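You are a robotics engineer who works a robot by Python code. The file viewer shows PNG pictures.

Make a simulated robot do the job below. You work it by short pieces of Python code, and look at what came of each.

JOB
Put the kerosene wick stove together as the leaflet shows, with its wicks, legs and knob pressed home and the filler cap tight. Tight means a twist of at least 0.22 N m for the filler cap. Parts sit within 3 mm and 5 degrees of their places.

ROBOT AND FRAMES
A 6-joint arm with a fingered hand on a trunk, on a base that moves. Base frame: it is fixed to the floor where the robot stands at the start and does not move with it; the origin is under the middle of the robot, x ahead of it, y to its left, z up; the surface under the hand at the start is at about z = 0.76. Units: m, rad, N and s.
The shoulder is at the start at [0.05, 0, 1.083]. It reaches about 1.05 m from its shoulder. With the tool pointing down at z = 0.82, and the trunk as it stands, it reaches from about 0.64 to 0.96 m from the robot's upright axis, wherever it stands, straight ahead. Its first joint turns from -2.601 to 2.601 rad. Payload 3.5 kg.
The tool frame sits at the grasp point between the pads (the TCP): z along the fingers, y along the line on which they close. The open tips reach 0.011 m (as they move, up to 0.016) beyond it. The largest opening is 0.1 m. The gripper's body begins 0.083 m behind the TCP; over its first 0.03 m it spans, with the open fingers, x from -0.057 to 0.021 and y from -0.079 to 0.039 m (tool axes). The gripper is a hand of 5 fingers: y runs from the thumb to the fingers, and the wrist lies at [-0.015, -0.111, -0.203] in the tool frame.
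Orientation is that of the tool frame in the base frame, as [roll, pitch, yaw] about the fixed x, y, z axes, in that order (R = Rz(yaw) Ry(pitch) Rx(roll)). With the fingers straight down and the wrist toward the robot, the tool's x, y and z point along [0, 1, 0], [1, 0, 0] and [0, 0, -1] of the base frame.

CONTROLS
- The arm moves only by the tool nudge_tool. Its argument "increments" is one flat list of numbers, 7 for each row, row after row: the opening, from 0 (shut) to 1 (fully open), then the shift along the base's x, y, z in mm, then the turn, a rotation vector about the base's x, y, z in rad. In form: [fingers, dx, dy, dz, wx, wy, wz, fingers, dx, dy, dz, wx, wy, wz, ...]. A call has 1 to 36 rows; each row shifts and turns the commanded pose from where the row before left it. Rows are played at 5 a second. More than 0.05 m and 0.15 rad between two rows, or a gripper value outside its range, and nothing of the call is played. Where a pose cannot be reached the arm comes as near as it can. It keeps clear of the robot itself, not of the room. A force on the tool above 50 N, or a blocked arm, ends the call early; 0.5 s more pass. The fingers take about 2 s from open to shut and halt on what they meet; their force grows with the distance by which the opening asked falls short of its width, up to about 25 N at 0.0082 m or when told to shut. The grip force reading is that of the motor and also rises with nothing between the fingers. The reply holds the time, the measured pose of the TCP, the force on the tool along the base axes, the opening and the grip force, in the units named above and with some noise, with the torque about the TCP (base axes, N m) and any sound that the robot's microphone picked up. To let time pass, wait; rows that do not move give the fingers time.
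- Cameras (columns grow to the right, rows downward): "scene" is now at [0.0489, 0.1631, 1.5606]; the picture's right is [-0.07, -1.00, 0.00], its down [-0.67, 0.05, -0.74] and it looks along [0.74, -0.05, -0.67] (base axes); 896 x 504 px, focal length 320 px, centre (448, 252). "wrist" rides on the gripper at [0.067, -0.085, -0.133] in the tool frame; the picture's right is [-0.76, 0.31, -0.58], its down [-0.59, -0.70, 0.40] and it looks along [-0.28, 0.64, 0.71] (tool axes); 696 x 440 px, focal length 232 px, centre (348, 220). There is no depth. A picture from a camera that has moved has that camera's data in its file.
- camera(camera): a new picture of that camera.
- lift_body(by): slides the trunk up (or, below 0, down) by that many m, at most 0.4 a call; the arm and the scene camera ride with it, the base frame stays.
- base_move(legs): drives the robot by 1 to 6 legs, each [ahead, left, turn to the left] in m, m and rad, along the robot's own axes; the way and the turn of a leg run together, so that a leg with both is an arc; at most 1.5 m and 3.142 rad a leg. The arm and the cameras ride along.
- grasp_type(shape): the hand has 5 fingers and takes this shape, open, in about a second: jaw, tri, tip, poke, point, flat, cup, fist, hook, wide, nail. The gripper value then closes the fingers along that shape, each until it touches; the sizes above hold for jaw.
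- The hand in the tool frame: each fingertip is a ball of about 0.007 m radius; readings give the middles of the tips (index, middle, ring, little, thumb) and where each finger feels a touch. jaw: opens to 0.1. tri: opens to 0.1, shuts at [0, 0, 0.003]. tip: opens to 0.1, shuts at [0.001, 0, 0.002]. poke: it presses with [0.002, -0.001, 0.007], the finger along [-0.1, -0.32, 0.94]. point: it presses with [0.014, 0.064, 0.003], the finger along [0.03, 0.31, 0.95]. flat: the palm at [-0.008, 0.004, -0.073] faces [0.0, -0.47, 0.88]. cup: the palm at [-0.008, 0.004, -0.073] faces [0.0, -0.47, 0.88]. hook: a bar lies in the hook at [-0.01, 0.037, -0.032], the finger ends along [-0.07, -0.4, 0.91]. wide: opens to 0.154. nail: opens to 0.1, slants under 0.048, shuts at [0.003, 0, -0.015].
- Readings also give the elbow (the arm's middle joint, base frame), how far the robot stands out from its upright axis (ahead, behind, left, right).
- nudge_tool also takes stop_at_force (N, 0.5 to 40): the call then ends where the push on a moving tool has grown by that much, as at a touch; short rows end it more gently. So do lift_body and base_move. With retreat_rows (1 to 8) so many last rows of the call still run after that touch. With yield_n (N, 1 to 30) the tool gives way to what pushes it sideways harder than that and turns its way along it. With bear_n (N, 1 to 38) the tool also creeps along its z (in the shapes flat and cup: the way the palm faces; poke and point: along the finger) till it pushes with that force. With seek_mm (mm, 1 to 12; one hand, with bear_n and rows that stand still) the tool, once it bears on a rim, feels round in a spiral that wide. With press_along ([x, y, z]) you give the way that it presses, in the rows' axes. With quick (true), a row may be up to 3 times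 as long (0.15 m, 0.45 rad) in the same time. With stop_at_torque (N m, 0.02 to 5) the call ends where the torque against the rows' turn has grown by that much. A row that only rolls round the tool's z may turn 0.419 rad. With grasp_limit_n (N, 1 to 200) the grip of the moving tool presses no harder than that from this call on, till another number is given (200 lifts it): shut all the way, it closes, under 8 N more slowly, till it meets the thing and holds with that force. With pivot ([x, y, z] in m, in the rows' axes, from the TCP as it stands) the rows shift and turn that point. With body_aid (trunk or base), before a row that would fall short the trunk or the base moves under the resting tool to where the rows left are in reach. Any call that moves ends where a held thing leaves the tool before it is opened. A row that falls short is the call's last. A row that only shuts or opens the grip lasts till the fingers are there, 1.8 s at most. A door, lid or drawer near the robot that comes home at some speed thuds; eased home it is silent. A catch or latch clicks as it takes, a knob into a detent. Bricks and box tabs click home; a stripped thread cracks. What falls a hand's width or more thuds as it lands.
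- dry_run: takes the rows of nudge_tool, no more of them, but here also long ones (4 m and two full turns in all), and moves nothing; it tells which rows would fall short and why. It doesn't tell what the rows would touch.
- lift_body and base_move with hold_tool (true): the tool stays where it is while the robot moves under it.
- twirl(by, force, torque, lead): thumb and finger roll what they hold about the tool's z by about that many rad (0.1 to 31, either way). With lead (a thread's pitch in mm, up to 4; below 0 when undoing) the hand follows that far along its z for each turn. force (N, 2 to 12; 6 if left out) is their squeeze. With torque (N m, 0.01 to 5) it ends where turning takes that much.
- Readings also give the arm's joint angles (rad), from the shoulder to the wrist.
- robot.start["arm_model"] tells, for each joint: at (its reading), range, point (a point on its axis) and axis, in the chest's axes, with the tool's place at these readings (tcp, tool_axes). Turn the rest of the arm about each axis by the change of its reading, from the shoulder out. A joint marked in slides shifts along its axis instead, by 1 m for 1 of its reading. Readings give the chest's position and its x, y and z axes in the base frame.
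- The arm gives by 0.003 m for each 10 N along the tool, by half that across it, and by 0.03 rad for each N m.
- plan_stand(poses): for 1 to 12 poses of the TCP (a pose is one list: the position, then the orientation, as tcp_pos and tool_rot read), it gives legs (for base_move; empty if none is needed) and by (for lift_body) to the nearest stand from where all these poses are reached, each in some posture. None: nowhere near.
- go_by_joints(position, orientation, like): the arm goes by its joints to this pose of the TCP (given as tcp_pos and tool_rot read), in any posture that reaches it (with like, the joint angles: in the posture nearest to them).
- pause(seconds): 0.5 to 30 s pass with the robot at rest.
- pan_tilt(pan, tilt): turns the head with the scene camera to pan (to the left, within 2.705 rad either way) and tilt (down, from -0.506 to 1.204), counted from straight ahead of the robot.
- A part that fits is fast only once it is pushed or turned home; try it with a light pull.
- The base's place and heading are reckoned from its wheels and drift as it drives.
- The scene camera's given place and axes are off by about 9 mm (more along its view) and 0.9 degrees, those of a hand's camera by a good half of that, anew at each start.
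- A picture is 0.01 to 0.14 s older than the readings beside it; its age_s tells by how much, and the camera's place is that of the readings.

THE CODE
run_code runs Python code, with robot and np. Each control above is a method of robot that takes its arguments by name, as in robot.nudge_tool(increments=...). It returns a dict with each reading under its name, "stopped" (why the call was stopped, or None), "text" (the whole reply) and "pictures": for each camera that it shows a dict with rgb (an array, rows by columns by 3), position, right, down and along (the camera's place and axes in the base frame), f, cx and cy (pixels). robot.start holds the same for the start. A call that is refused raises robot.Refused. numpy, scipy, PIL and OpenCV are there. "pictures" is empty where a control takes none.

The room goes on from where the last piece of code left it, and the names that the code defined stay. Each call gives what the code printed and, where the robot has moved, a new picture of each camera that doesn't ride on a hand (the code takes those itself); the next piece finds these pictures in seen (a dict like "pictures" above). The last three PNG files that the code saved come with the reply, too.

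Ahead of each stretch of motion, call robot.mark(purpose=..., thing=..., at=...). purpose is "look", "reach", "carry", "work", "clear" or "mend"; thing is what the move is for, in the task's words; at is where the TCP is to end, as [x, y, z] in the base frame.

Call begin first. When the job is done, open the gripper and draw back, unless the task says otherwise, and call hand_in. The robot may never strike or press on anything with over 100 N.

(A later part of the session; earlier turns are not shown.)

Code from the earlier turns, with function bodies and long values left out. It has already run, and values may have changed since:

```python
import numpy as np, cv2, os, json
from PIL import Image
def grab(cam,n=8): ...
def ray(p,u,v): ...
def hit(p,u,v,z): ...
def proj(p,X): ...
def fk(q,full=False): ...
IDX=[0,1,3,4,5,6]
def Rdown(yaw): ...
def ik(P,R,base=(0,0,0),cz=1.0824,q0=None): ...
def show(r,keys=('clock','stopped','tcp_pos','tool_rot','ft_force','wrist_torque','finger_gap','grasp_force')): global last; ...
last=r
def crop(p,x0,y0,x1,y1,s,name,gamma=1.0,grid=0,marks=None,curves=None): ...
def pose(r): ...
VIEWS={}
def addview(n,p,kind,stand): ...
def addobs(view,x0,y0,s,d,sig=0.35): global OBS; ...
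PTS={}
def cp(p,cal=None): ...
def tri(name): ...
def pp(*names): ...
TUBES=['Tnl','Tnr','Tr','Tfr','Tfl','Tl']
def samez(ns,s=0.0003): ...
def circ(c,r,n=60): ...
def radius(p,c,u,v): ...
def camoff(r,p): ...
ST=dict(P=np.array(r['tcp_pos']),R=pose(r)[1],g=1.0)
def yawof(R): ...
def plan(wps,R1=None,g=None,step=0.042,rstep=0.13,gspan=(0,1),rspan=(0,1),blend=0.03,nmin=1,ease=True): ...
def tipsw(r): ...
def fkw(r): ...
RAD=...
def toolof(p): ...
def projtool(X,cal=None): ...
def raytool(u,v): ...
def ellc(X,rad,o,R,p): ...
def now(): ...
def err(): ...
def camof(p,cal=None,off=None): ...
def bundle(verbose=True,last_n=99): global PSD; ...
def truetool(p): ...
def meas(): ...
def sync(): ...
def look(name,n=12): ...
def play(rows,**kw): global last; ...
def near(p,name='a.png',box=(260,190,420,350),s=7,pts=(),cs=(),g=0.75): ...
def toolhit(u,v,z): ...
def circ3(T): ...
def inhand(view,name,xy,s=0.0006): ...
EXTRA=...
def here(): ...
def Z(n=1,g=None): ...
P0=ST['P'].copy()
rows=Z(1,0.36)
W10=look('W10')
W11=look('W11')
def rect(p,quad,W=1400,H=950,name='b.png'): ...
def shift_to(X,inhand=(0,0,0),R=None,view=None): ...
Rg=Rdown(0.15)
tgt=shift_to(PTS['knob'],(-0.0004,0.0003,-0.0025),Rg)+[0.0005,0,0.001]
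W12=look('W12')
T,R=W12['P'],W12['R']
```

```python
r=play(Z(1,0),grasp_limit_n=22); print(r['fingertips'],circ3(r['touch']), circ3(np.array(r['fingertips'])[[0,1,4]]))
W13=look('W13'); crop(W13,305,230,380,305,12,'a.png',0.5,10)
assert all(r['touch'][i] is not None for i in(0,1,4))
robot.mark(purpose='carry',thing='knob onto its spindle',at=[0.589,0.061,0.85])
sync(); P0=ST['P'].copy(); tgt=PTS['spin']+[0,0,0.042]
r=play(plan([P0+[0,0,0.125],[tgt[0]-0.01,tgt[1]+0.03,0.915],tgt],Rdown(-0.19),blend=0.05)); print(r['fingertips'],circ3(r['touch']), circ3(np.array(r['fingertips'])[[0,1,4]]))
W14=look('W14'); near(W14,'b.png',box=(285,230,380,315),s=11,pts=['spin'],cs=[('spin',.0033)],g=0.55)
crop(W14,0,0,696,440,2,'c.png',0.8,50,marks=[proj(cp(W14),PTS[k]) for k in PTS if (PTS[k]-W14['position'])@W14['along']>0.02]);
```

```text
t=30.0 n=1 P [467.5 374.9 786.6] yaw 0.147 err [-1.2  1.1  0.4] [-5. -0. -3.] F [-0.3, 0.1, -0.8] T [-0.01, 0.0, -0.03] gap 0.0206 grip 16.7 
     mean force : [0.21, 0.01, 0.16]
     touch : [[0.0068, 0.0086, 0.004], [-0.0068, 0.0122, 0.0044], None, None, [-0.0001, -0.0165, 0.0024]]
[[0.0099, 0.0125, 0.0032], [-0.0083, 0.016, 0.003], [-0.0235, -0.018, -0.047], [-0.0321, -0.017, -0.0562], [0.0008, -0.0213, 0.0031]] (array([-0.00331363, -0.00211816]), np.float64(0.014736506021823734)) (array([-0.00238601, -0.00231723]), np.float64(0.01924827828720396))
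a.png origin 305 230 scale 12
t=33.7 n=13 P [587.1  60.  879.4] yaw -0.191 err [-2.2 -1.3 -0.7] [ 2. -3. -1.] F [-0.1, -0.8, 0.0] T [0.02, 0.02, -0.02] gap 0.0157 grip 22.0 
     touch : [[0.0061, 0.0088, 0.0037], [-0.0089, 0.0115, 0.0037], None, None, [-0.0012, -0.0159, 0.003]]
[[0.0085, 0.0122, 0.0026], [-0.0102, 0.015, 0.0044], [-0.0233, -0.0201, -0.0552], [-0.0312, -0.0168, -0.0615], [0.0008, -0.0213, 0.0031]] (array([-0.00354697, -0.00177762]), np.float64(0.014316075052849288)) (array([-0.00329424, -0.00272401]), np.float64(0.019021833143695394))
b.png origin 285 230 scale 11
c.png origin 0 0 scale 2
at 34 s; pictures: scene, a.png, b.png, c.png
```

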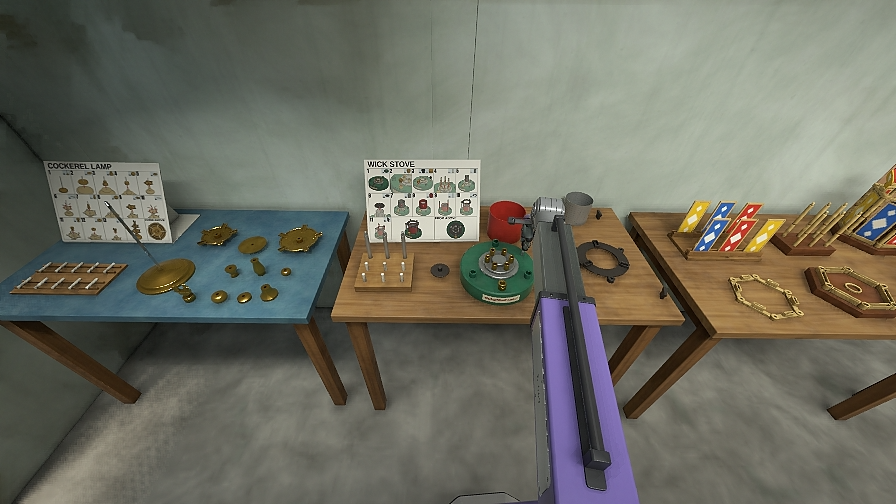

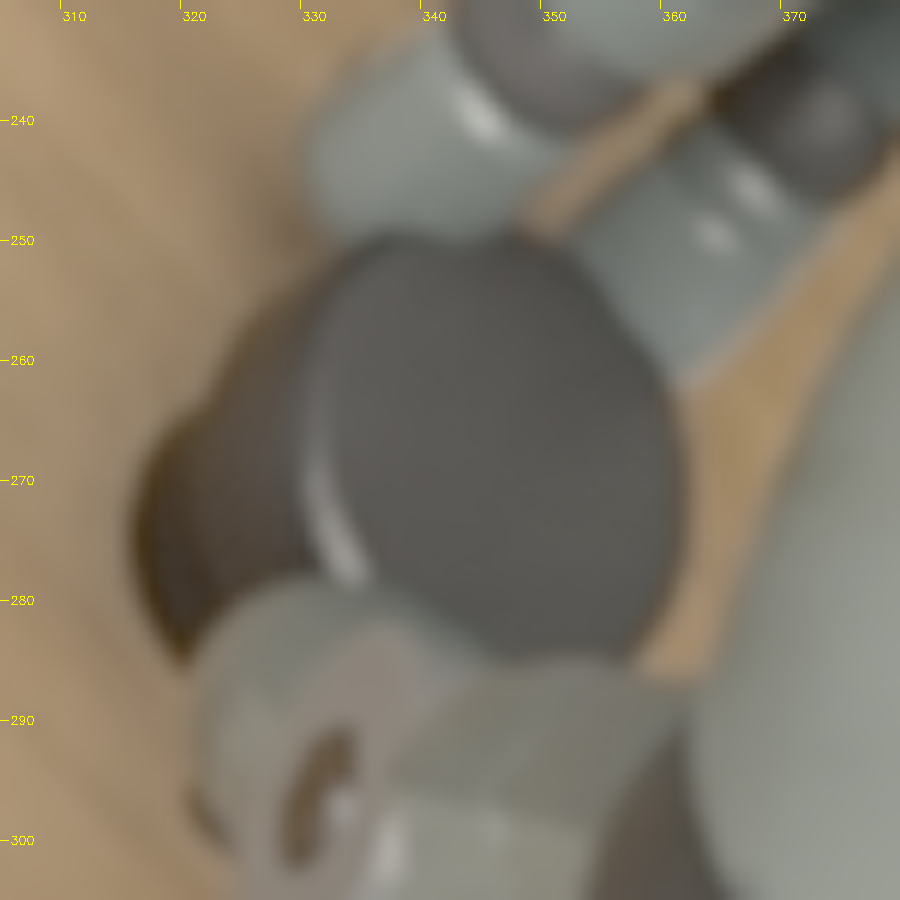

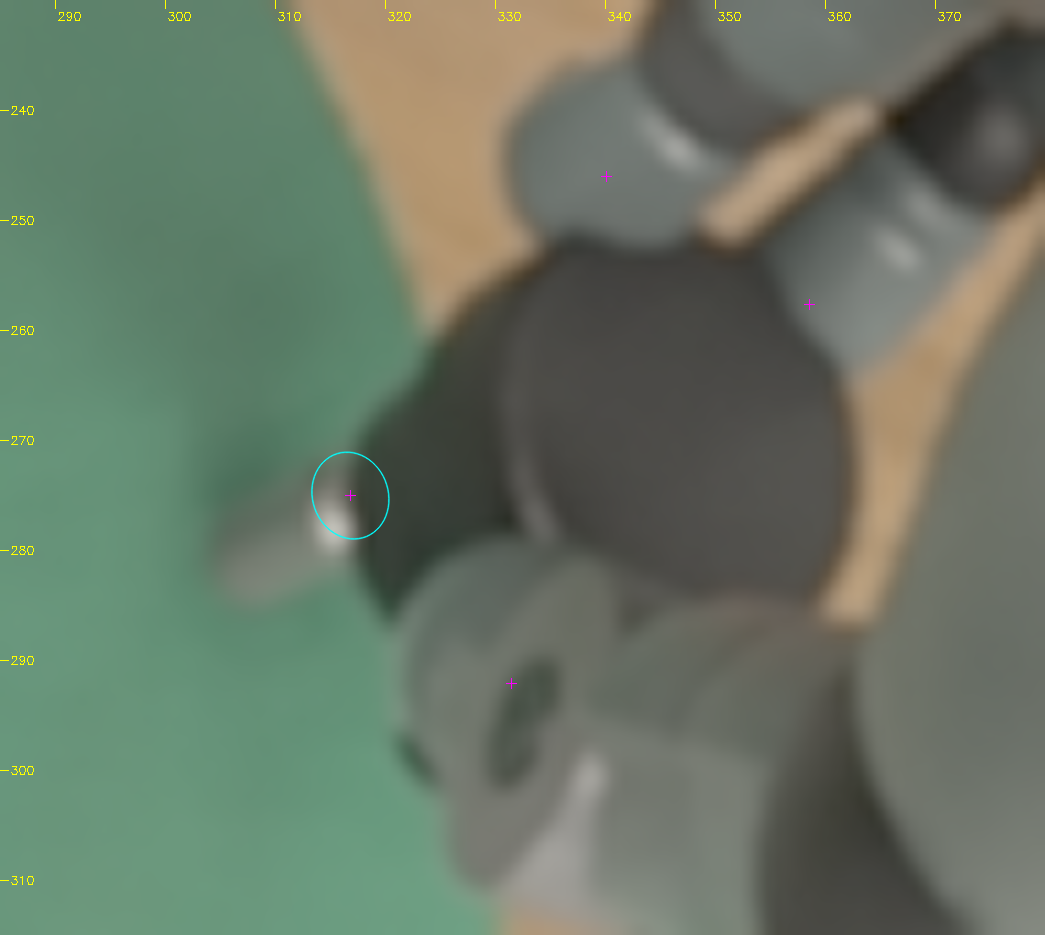

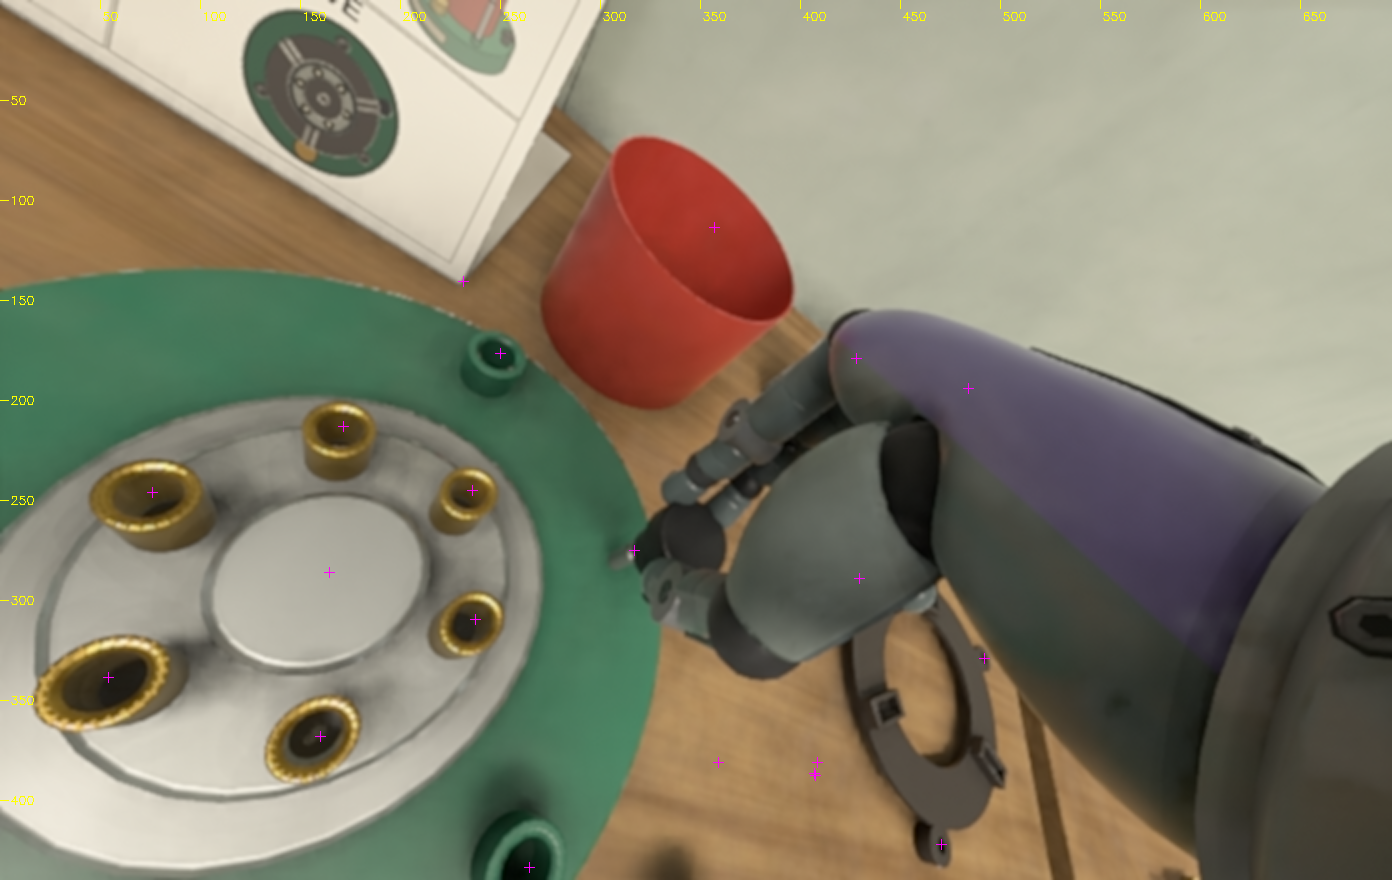

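```python
crop(W14,10,160,290,440,4,'a.png',0.9,10)
def knobcurves(top,bot):
    ax=(bot-top)/np.linalg.norm(bot-top)
    return [projtool(circ(top,.0143)),projtool(circ(top+ax*.010,.0148)),projtool(circ(bot,.0105))]
T,R=W12['P'],W12['R']
top12=toolhit(347.6,265.8,-0.001); print(top12*1000)
top14=toolhit(346.6,270.3,-0.001); print(top14*1000)
a=crop(W12,305,235,375,300,10,'t.png',0.45,10,curves=knobcurves(top12,top12+[0,0,.0255]))
b=crop(W14,305,235,375,300,10,'t.png',0.45,10,curves=knobcurves(top14,top14+[0,0,.0255]))
os.remove('t.png'); Image.fromarray(np.hstack([a,b])).save('b.png')
crop(W14,100,0,220,100,9,'c.png',1.0,10);
```

```text
a.png origin 10 160 scale 4
[-1.29665374 -0.23881859 -1.        ]
[-1.82114273 -3.69448869 -1.        ]
t.png origin 305 235 scale 10
t.png origin 305 235 scale 10
c.png origin 100 0 scale 9
at 34 s; pictures: a.png, b.png, c.png
```

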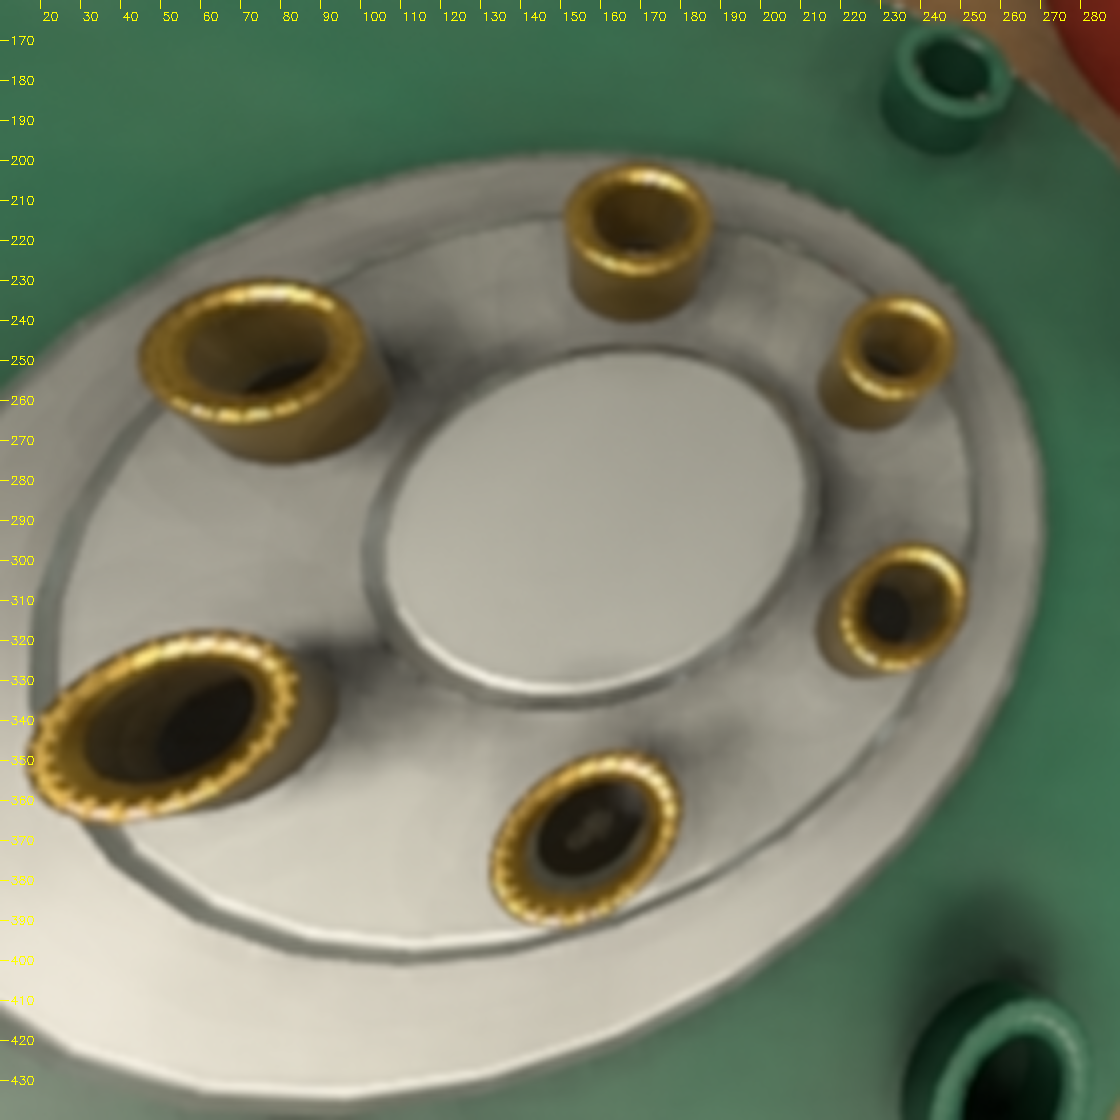

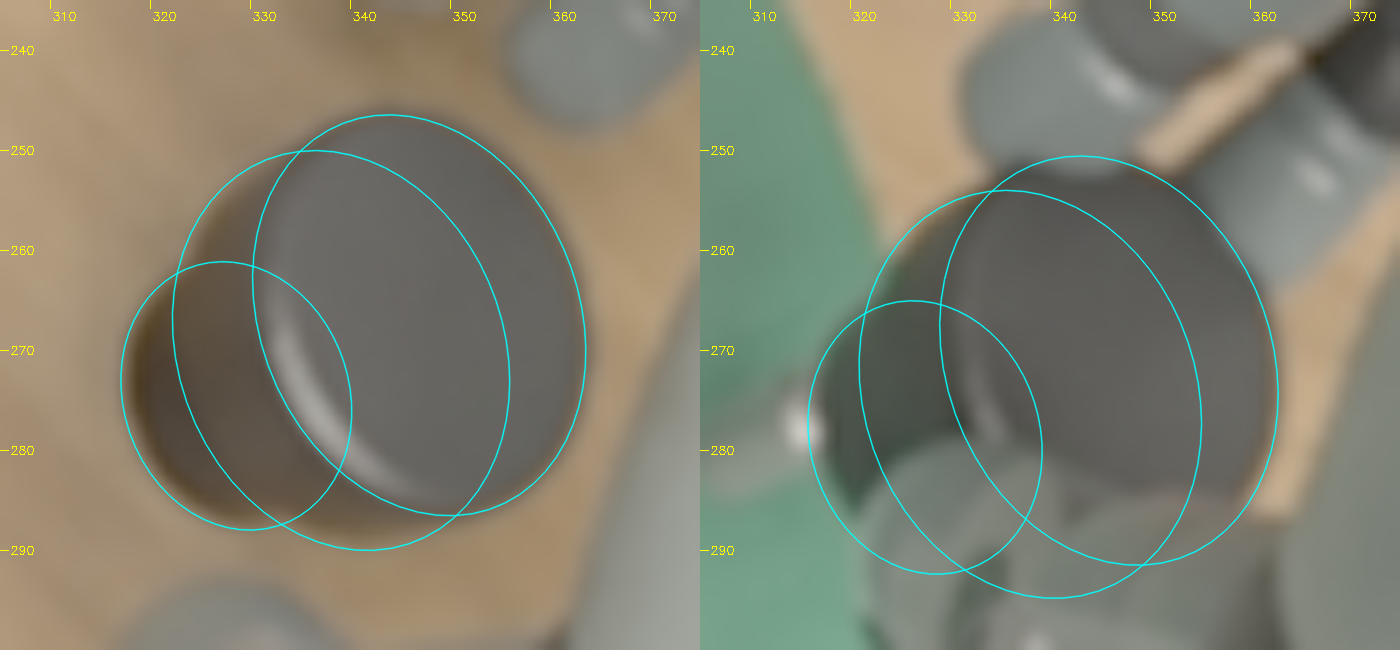

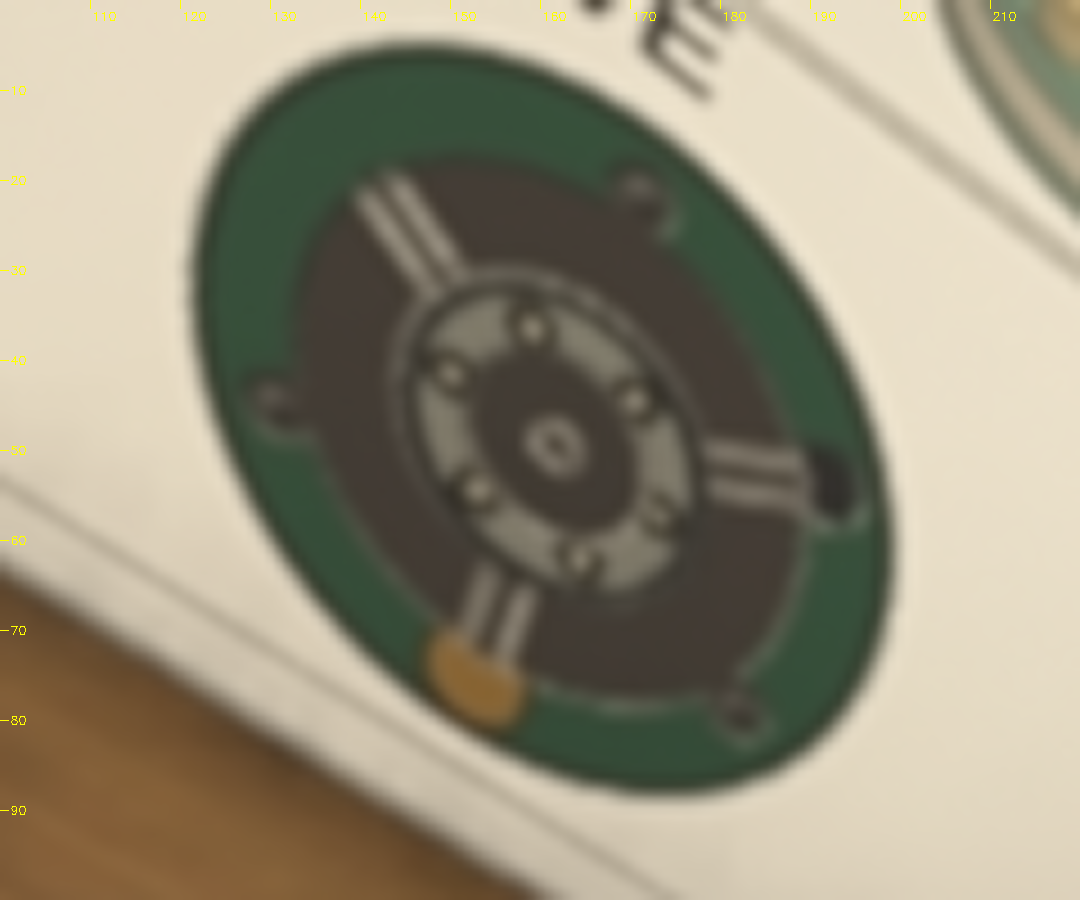

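```python
addobs('W14',10,160,4,dict(Tl=(253,350),Tfl=(639,218),Tfr=(897,347),Tr=(903,608),Tnr=(586,839),Tnl=(165,726),boss=(596,524),Sf=(954,72)),0.4)
addobs('W14',285,230,11,dict(spin=(345,503)),0.8)
addobs('W14',0,0,2,dict(red=(702,229),eye3=(940,845),lbr=(461,283)),0.8)
addobs('W12',0,0,1,dict(knob=(347.6,265.8)),0.4)
addobs('W13',0,0,1,dict(knob2=(346.2,269.2)),0.5); PTS['knob2']=PTS['knob'].copy(); RAD['knob2']=.0148
EXTRA+=[samez(['knob','knob2'],0.0002),inhand('W13','knob2',np.array([-0.0027,-0.0022]),0.0008)]
bundle(last_n=3); pp('spin','knob','knob2','neck','cap','boss',*TUBES)
zt=(W13['R'].T@(PTS['knob2']-truetool(W13)[0]))[2]; top=toolhit(346.6,270.3,zt); print('top in hand',top*1000)
sync(); tgt=shift_to(PTS['spin'],top+[0,0,.0255],view=W14); print((tgt-ST['P'])*1000)
robot.mark(purpose='work',thing='press the knob onto its spindle',at=[0.589,0.063,0.85])
r=play(plan([tgt+[0,0,0.006]],step=0.006,ease=False))
W15=look('W15'); near(W15,'a.png',box=(285,230,380,315),s=11,pts=['spin'],cs=[('spin',.0033)],g=0.55)
print('spin from knob bottom',(W15['R'].T@(PTS['spin']-W15['P'])-top-[0,0,.0255])*1000)
```

```text
wrist [ 2.9  2.1  4.1  6.5 -6.3 -6.1] sd [0.8 0.7 1.5 2.3 2.  1.8]
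scene [  5.1  -1.1   2.4  -0.1   9.1 -12.3] stand {0: [-0.9, 4.7, 2.1], 1: [0.0, 0.0, 0.0]}
W14 rms 0.13 off [ 0.5 -0.1  0.5  0.  -0.4 -0.3] []
W12 rms 0.07 off [ 0.5  0.2  0.3  0.  -0.4  0.2] []
W13 rms 0.07 off [-0.  -0.4  0.1 -0.2 -0.1 -0.1] []
spin [589.2  61.1 838.1] +- [1.1 0.8 1.6]
knob [469.  373.3 787.7] +- [1.1 0.8 1.5]
knob2 [465.7 372.3 787.7] +- [0.7 0.7 1.5]
neck [446.3 158.4 835.1] +- [0.9 0.8 1.5]
cap [458.9 -35.3 786.1] +- [0.9 0.9 1.6]
boss [545.5 150.8 847.9] +- [1.  0.8 1.8]
Tnl [514.1 172.8 859.6] +- [1.  0.8 1.4]
Tnr [511.  134.2 859.5] +- [0.9 0.8 1.4]
Tr [542.7 112.6 859.7] +- [0.9 0.8 1.4]
Tfr [577.6 129.3 859.6] +- [1.  0.8 1.4]
Tfl [580.7 167.7 859.6] +- [1.  0.8 1.5]
Tl [548.8 189.4 859.6] +- [1.  0.8 1.5]
top in hand [-2.08677906 -3.4783172  -0.96060955]
[  5.32946887   2.56609616 -17.31351403]
t=34.7 n=3 P [593.4  62.9 869.2] yaw -0.191 err [1.  0.3 1.1] [ 1. -0.  0.] F [-0.2, 0.6, -0.7] T [0.0, -0.02, 0.01] gap 0.0157 grip 22.0 
     touch : [[0.0062, 0.0102, 0.0043], [-0.0094, 0.011, 0.0037], None, None, [-0.0004, -0.0162, 0.0034]]
a.png origin 285 230 scale 11
spin from knob bottom [-0.53613476 -0.36366291  6.50319692]
at 35 s; pictures: scene, a.png
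```

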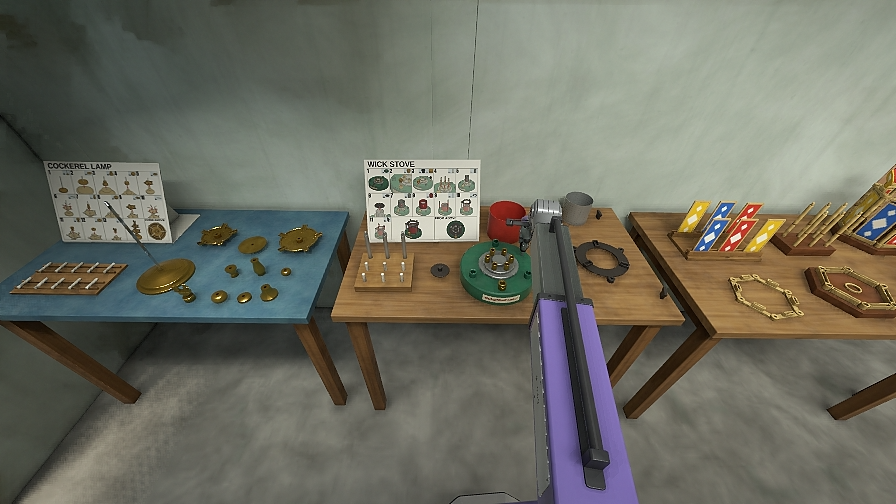

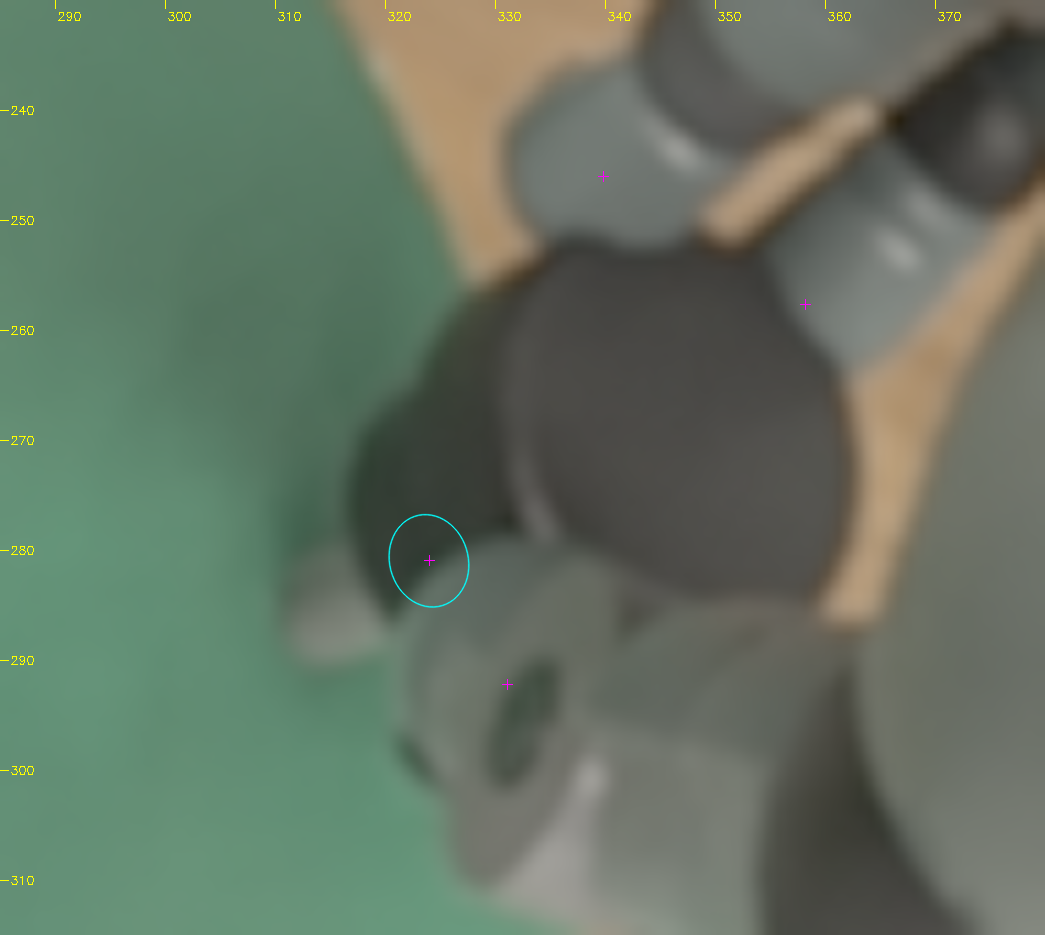

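```python
d=W15['R']@np.array([-0.0004,-0.0003,0])*1000
r=play([[0,d[0],d[1],-3,0,0,0]]+[[0,0,0,-3,0,0,0]]*7,stop_at_force=8)
W16=look('W16'); near(W16,'a.png',box=(285,230,380,315),s=11,pts=['spin'],cs=[('spin',.0033)],g=0.55)
print('spin from knob bottom',(W16['R'].T@(PTS['spin']-W16['P'])-top-[0,0,.0255])*1000)
```

```text
t=37.2 n=8 P [593.1  64.1 850.2] yaw -0.189 err [1.  1.9 6.1] [0. 0. 2.] F [-1.2, -0.8, 3.8] T [0.01, 0.06, 0.09] gap 0.0158 grip 22.3 STOP stopped in row 8: the force on the tool changed by as much as was asked; the commanded pose now lies on the row's line, as far along as the tool got
     touch : [[0.0057, 0.0073, 0.0032], [-0.0076, 0.0106, 0.0041], None, None, [-0.0019, -0.0168, 0.0031]]
     heard : snap
     stopped in row 8 : the force on the tool changed by as much as was asked; the commanded pose now lies on the row's line, as far along as the tool got
a.png origin 285 230 scale 11
spin from knob bottom [ -1.62471401   0.2107695  -12.48708441]
at 37 s; pictures: scene, a.png
```

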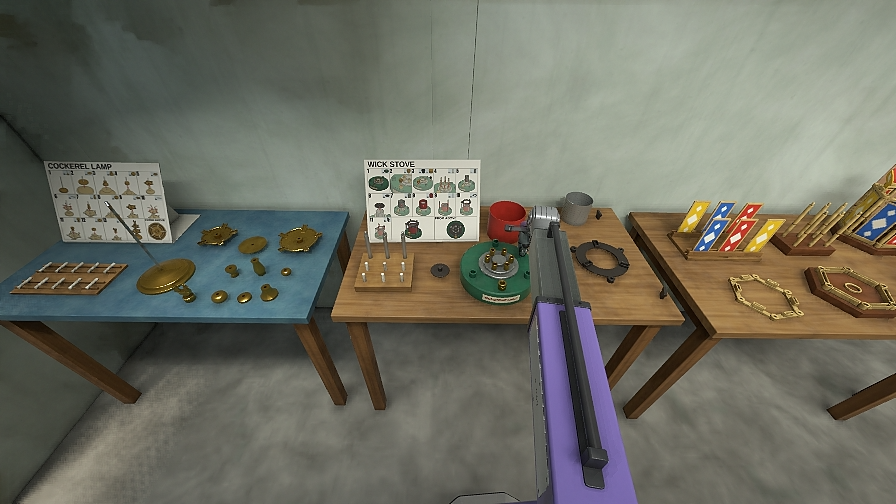

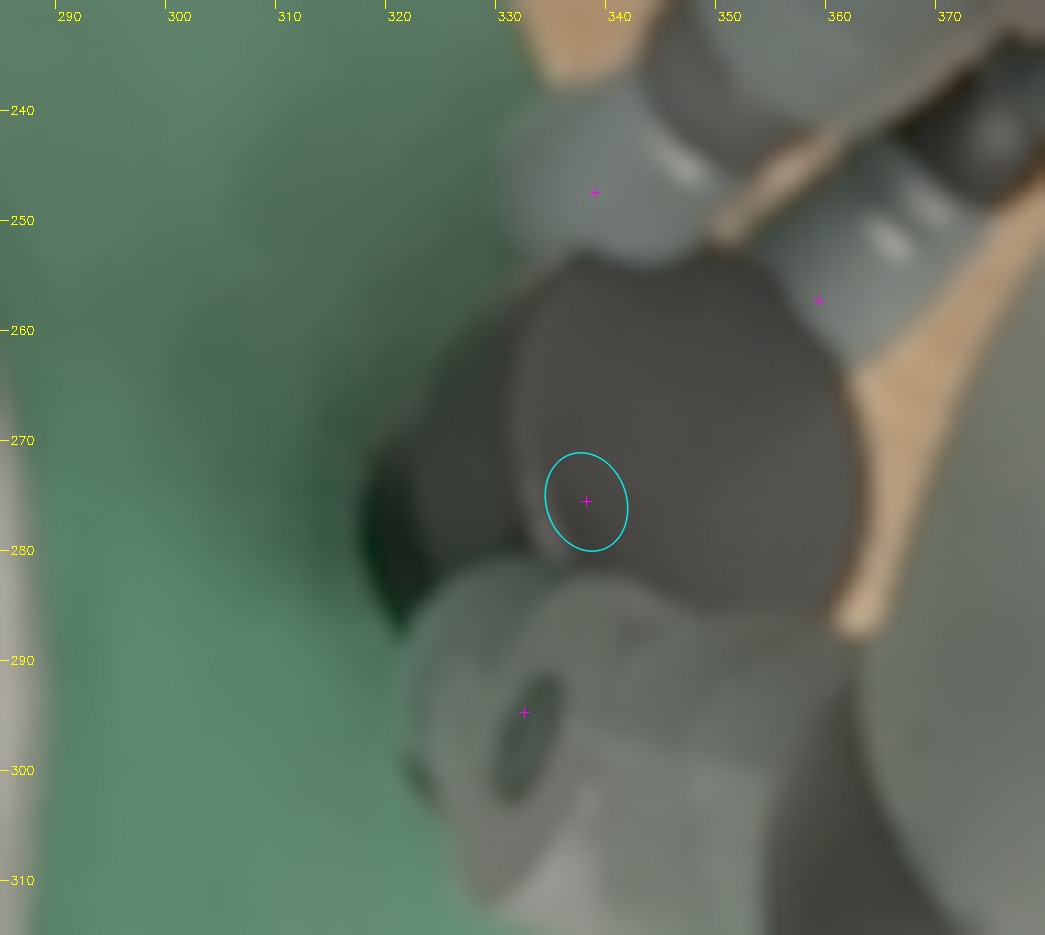

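```python
r=play([[0,0,0,-1.5,0,0,0]]*4+Z(2),stop_at_force=14)
z1=meas()[0][2]
r=play([[0,0,0,2,0,0,0]]*3+Z(2))
W17=look('W17'); near(W17,'a.png',box=(285,230,380,315),s=11,pts=['spin'],cs=[('spin',.0033)],g=0.55);
```

```text
t=38.5 n=6 P [590.6  62.6 848.8] yaw -0.189 err [-2.5 -1.5  4.6] [-1. -3. -1.] F [-0.1, 0.7, 16.3] T [0.01, 0.07, 0.03] gap 0.0162 grip 22.2 
     mean force : [0.49, 0.4, 17.03]
     touch : [[0.0063, 0.0082, 0.0026], [-0.0087, 0.0106, 0.0042], None, None, [-0.0005, -0.0175, 0.0038]]
t=39.8 n=5 P [593.1  63.  849.2] yaw -0.191 err [ 0.  -1.1 -1. ] [-0.  0. -3.] F [-1.5, -0.3, 4.8] T [-0.01, 0.06, 0.0] gap 0.0162 grip 22.0 
     mean force : [-1.96, -0.55, 5.69]
     touch : [[0.0054, 0.0079, 0.0036], [-0.0077, 0.0109, 0.0042], None, None, [-0.0012, -0.0176, 0.0032]]
a.png origin 285 230 scale 11
at 40 s; pictures: scene, a.png
```

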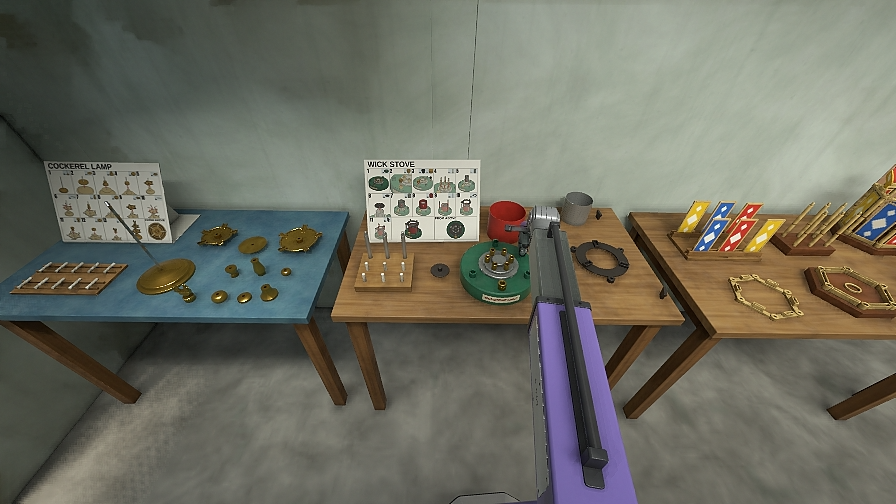

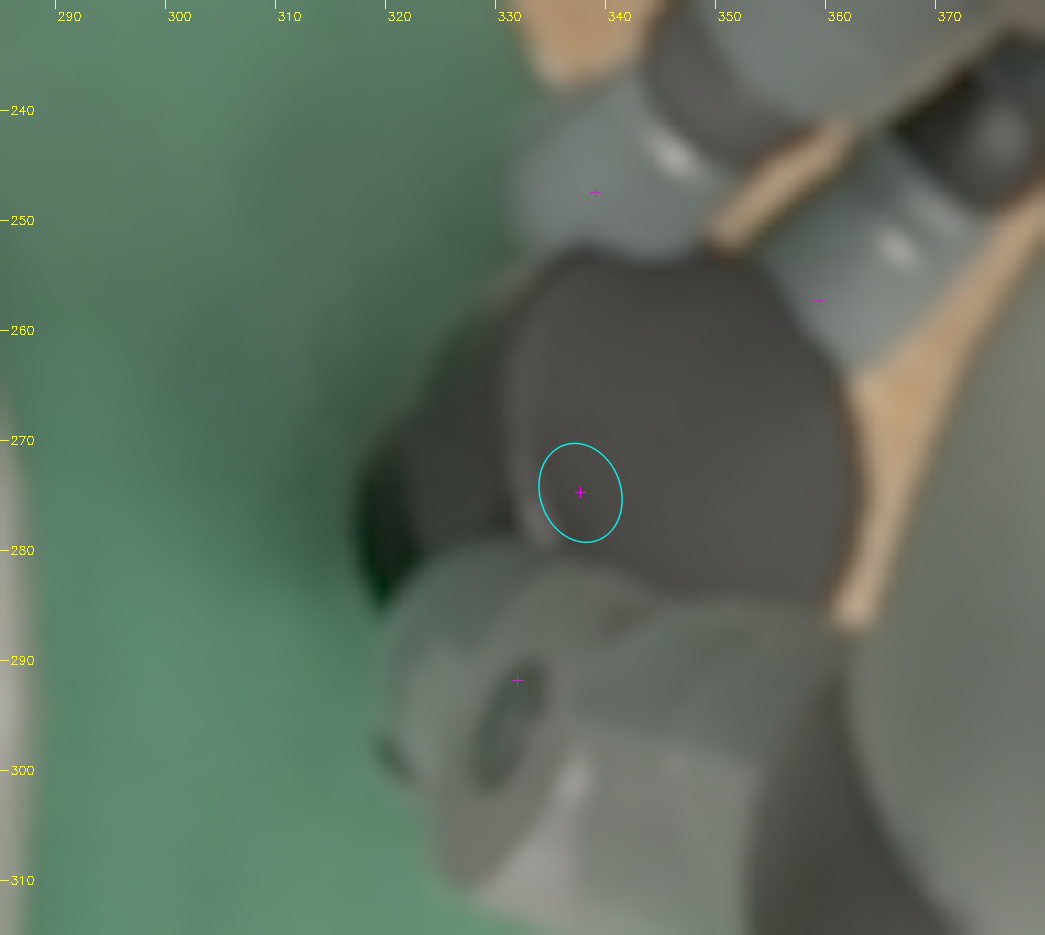

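```python
r=play([[0,0,0,2.3,0,0,0]]*2+Z(2))
if r['mean force'][2]<-1.2:
    robot.mark(purpose='clear',thing='knob',at=[0.59,0.06,0.885])
    rows=Z(1,0.42); ST['g']=0.42; P0=ST['P'].copy()
    r=play(rows+plan([P0+[0,0,0.03]],g=0.5,step=0.025))
    W18=look('W18'); near(W18,'a.png',box=(270,220,390,330),s=9,pts=['spin'],g=0.6)
    robot.mark(purpose='reach',thing='filler cap',at=[0.459,-0.035,0.779])
    tgt=PTS['cap']+[0,0,0.045]
    r=play(plan([[0.49,-0.02,0.885],tgt],Rdown(0.55),g=0.62,blend=0.06))
    W19=look('W19'); near(W19,'b.png',box=(260,220,380,330),s=9,pts=['cap'],cs=[('cap',.02)],g=0.6)
    crop(W19,0,0,696,440,2,'c.png',0.8,50,marks=[proj(cp(W19),PTS[k]) for k in PTS if (PTS[k]-W19['position'])@W19['along']>0.02]);
```

```text
t=40.7 n=4 P [592.6  63.2 850.9] yaw -0.190 err [-0.5 -0.9 -3.9] [ 1.  1. -1.] F [-0.4, 0.7, -6.8] T [0.03, 0.0, 0.02] gap 0.0163 grip 22.0 
     mean force : [-1.03, 1.02, -5.25]
     touch : [[0.0061, 0.0075, 0.0043], [-0.0081, 0.0109, 0.0038], None, None, [-0.0001, -0.0176, 0.0035]]
t=43.7 n=3 P [592.7  63.9 883.1] yaw -0.192 err [-0.4 -0.2 -1.7] [ 0.  1. -3.] F [0.5, 0.2, 0.1] T [-0.04, -0.02, 0.03] gap 0.049 grip 0.1 
a.png origin 270 220 scale 9
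t=45.6 n=8 P [458.7 -36.8 827.1] yaw 0.552 err [-0.2 -1.5 -4. ] [-0.  0.  2.] F [-0.1, 0.2, 0.4] T [0.0, 0.0, -0.01] gap 0.0616 grip 0.0 
b.png origin 260 220 scale 9
c.png origin 0 0 scale 2
at 46 s; pictures: scene, a.png, b.png, c.png
```

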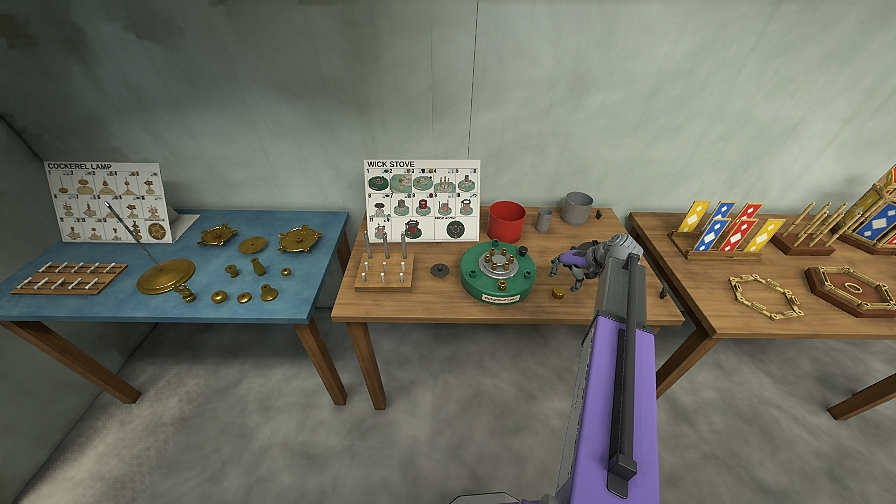

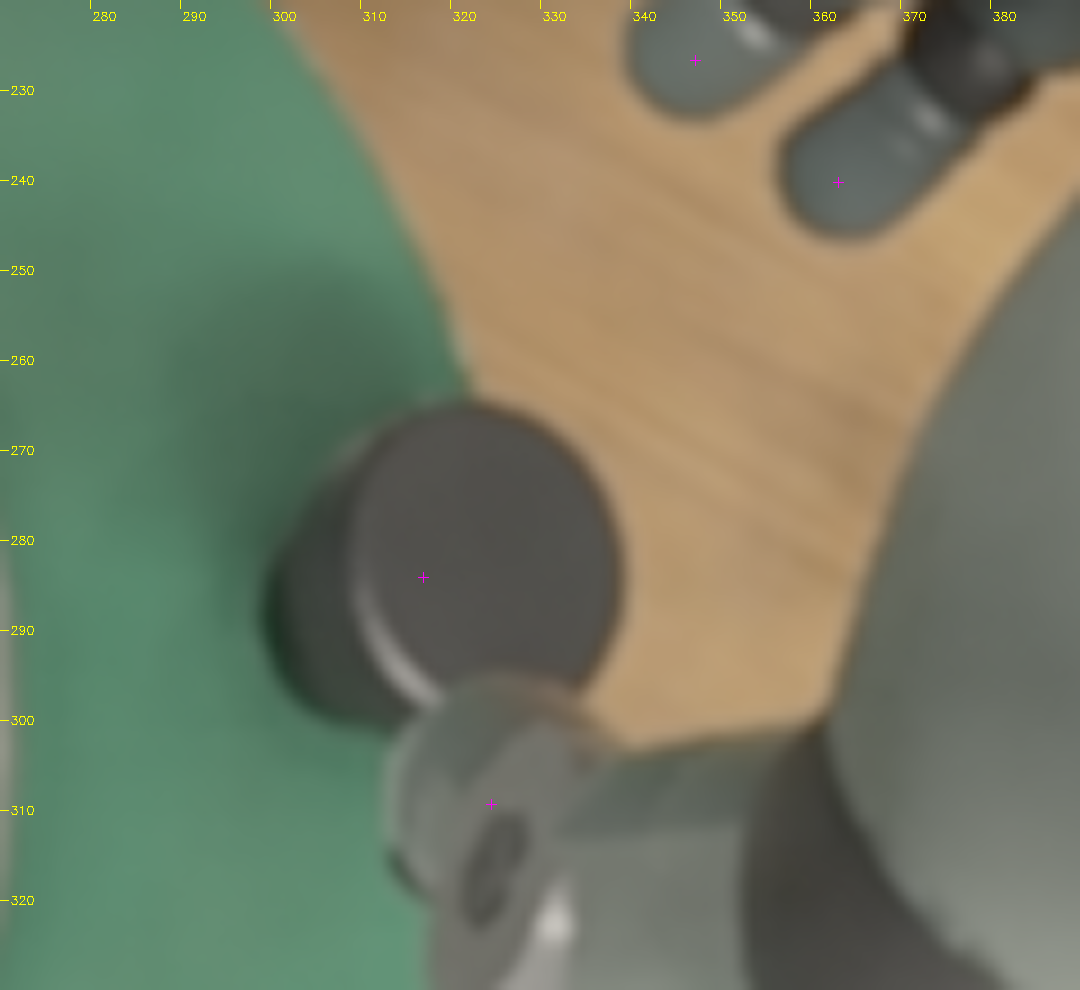

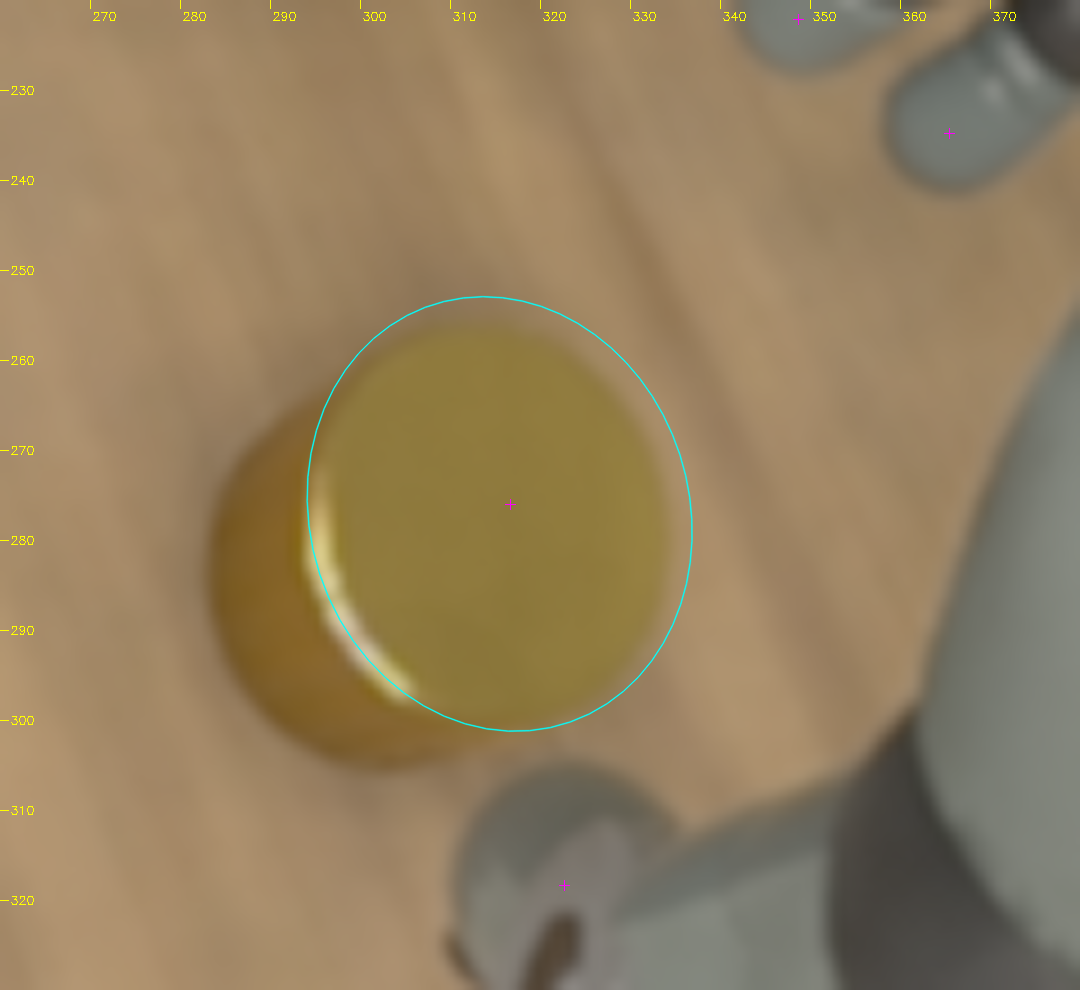

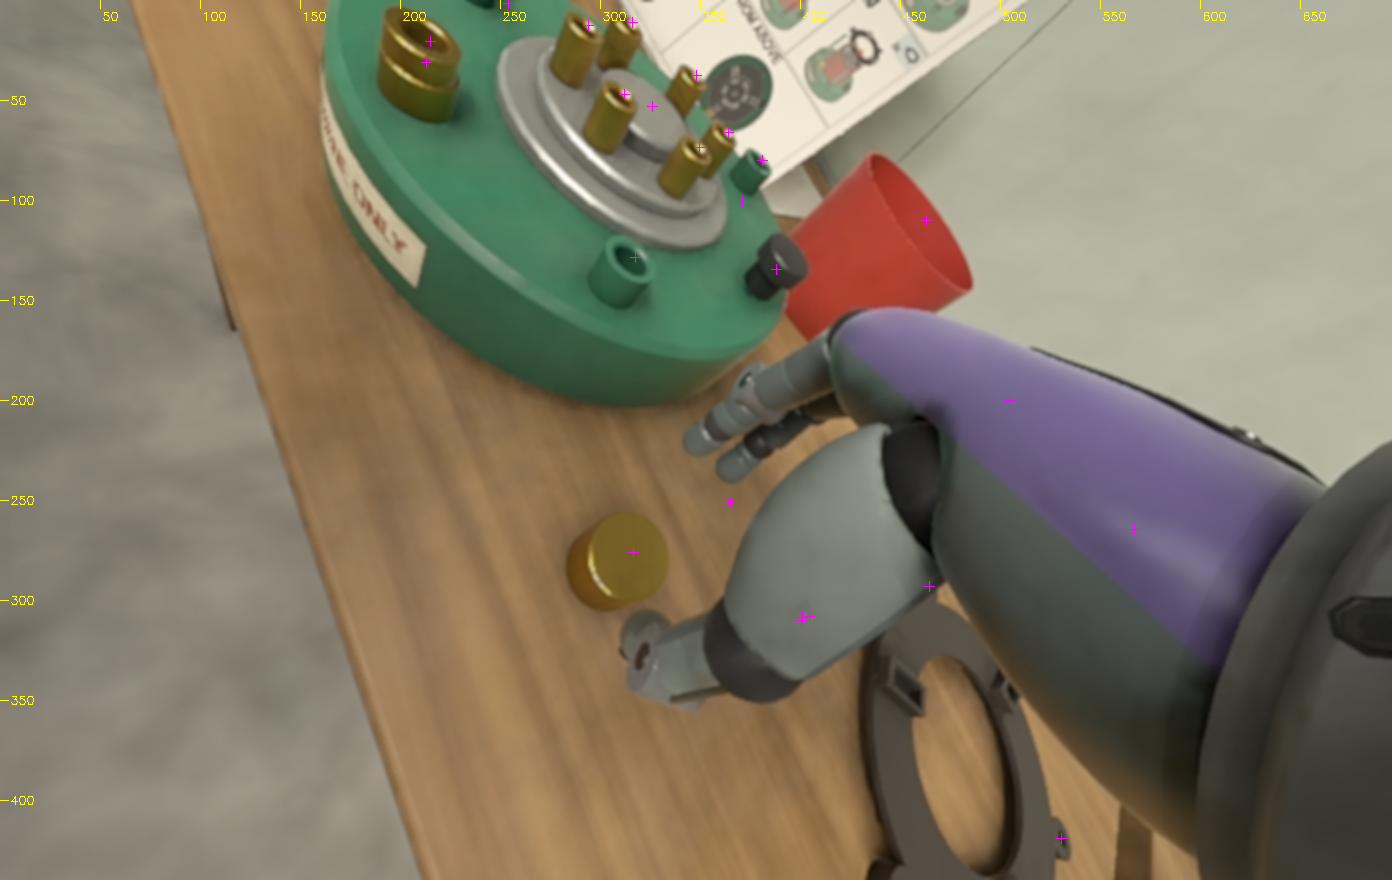

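```python
crop(W19,175,0,415,165,6,'a.png',0.75,10)
b=(last['robot x, y, heading']); BASE=(-0.2435,0.2189,0.006)
q=None
for yaw in np.arange(2.4,-2.7,-0.3):
    qq,e=ik(PTS['neck']+[0,0,0.01],Rdown(yaw),BASE,q0=q); q=qq if e<1e-3 else None
    print(round(yaw,1),round(e,4),qq[IDX].round(2))
```

```text
a.png origin 175 0 scale 6
2.4 0.011 [ 0.18  1.53  0.25  0.38 -2.01 -2.48]
2.1 0.0 [ 0.21  1.52  0.24  0.5  -1.95 -2.22]
1.8 0.0 [ 0.25  1.52  0.22  0.58 -1.81 -1.98]
1.5 0.0 [ 0.27  1.52  0.19  0.63 -1.64 -1.75]
1.2 0.0 [ 0.28  1.52  0.16  0.65 -1.47 -1.52]
0.9 0.0 [ 0.27  1.51  0.12  0.61 -1.28 -1.27]
0.6 0.0 [ 0.25  1.51  0.09  0.53 -1.1  -0.98]
0.3 0.0 [ 0.2   1.51  0.07  0.36 -0.95 -0.62]
0.0 0.0 [ 0.15  1.51  0.05  0.11 -0.87 -0.19]
-0.3 0.0 [ 0.09  1.5   0.05 -0.17 -0.88  0.29]
-0.6 0.0 [ 0.03  1.51  0.06 -0.41 -0.98  0.72]
-0.9 0.0 [-0.02  1.51  0.08 -0.56 -1.15  1.07]
-1.2 0.0 [-0.06  1.51  0.11 -0.63 -1.34  1.36]
-1.5 0.0 [-0.07  1.51  0.14 -0.65 -1.53  1.61]
-1.8 0.0 [-0.07  1.52  0.17 -0.62 -1.71  1.85]
-2.1 0.0 [-0.06  1.52  0.2  -0.55 -1.87  2.09]
-2.4 0.0 [-0.03  1.52  0.23 -0.44 -2.    2.35]
at 46 s; pictures: a.png
```

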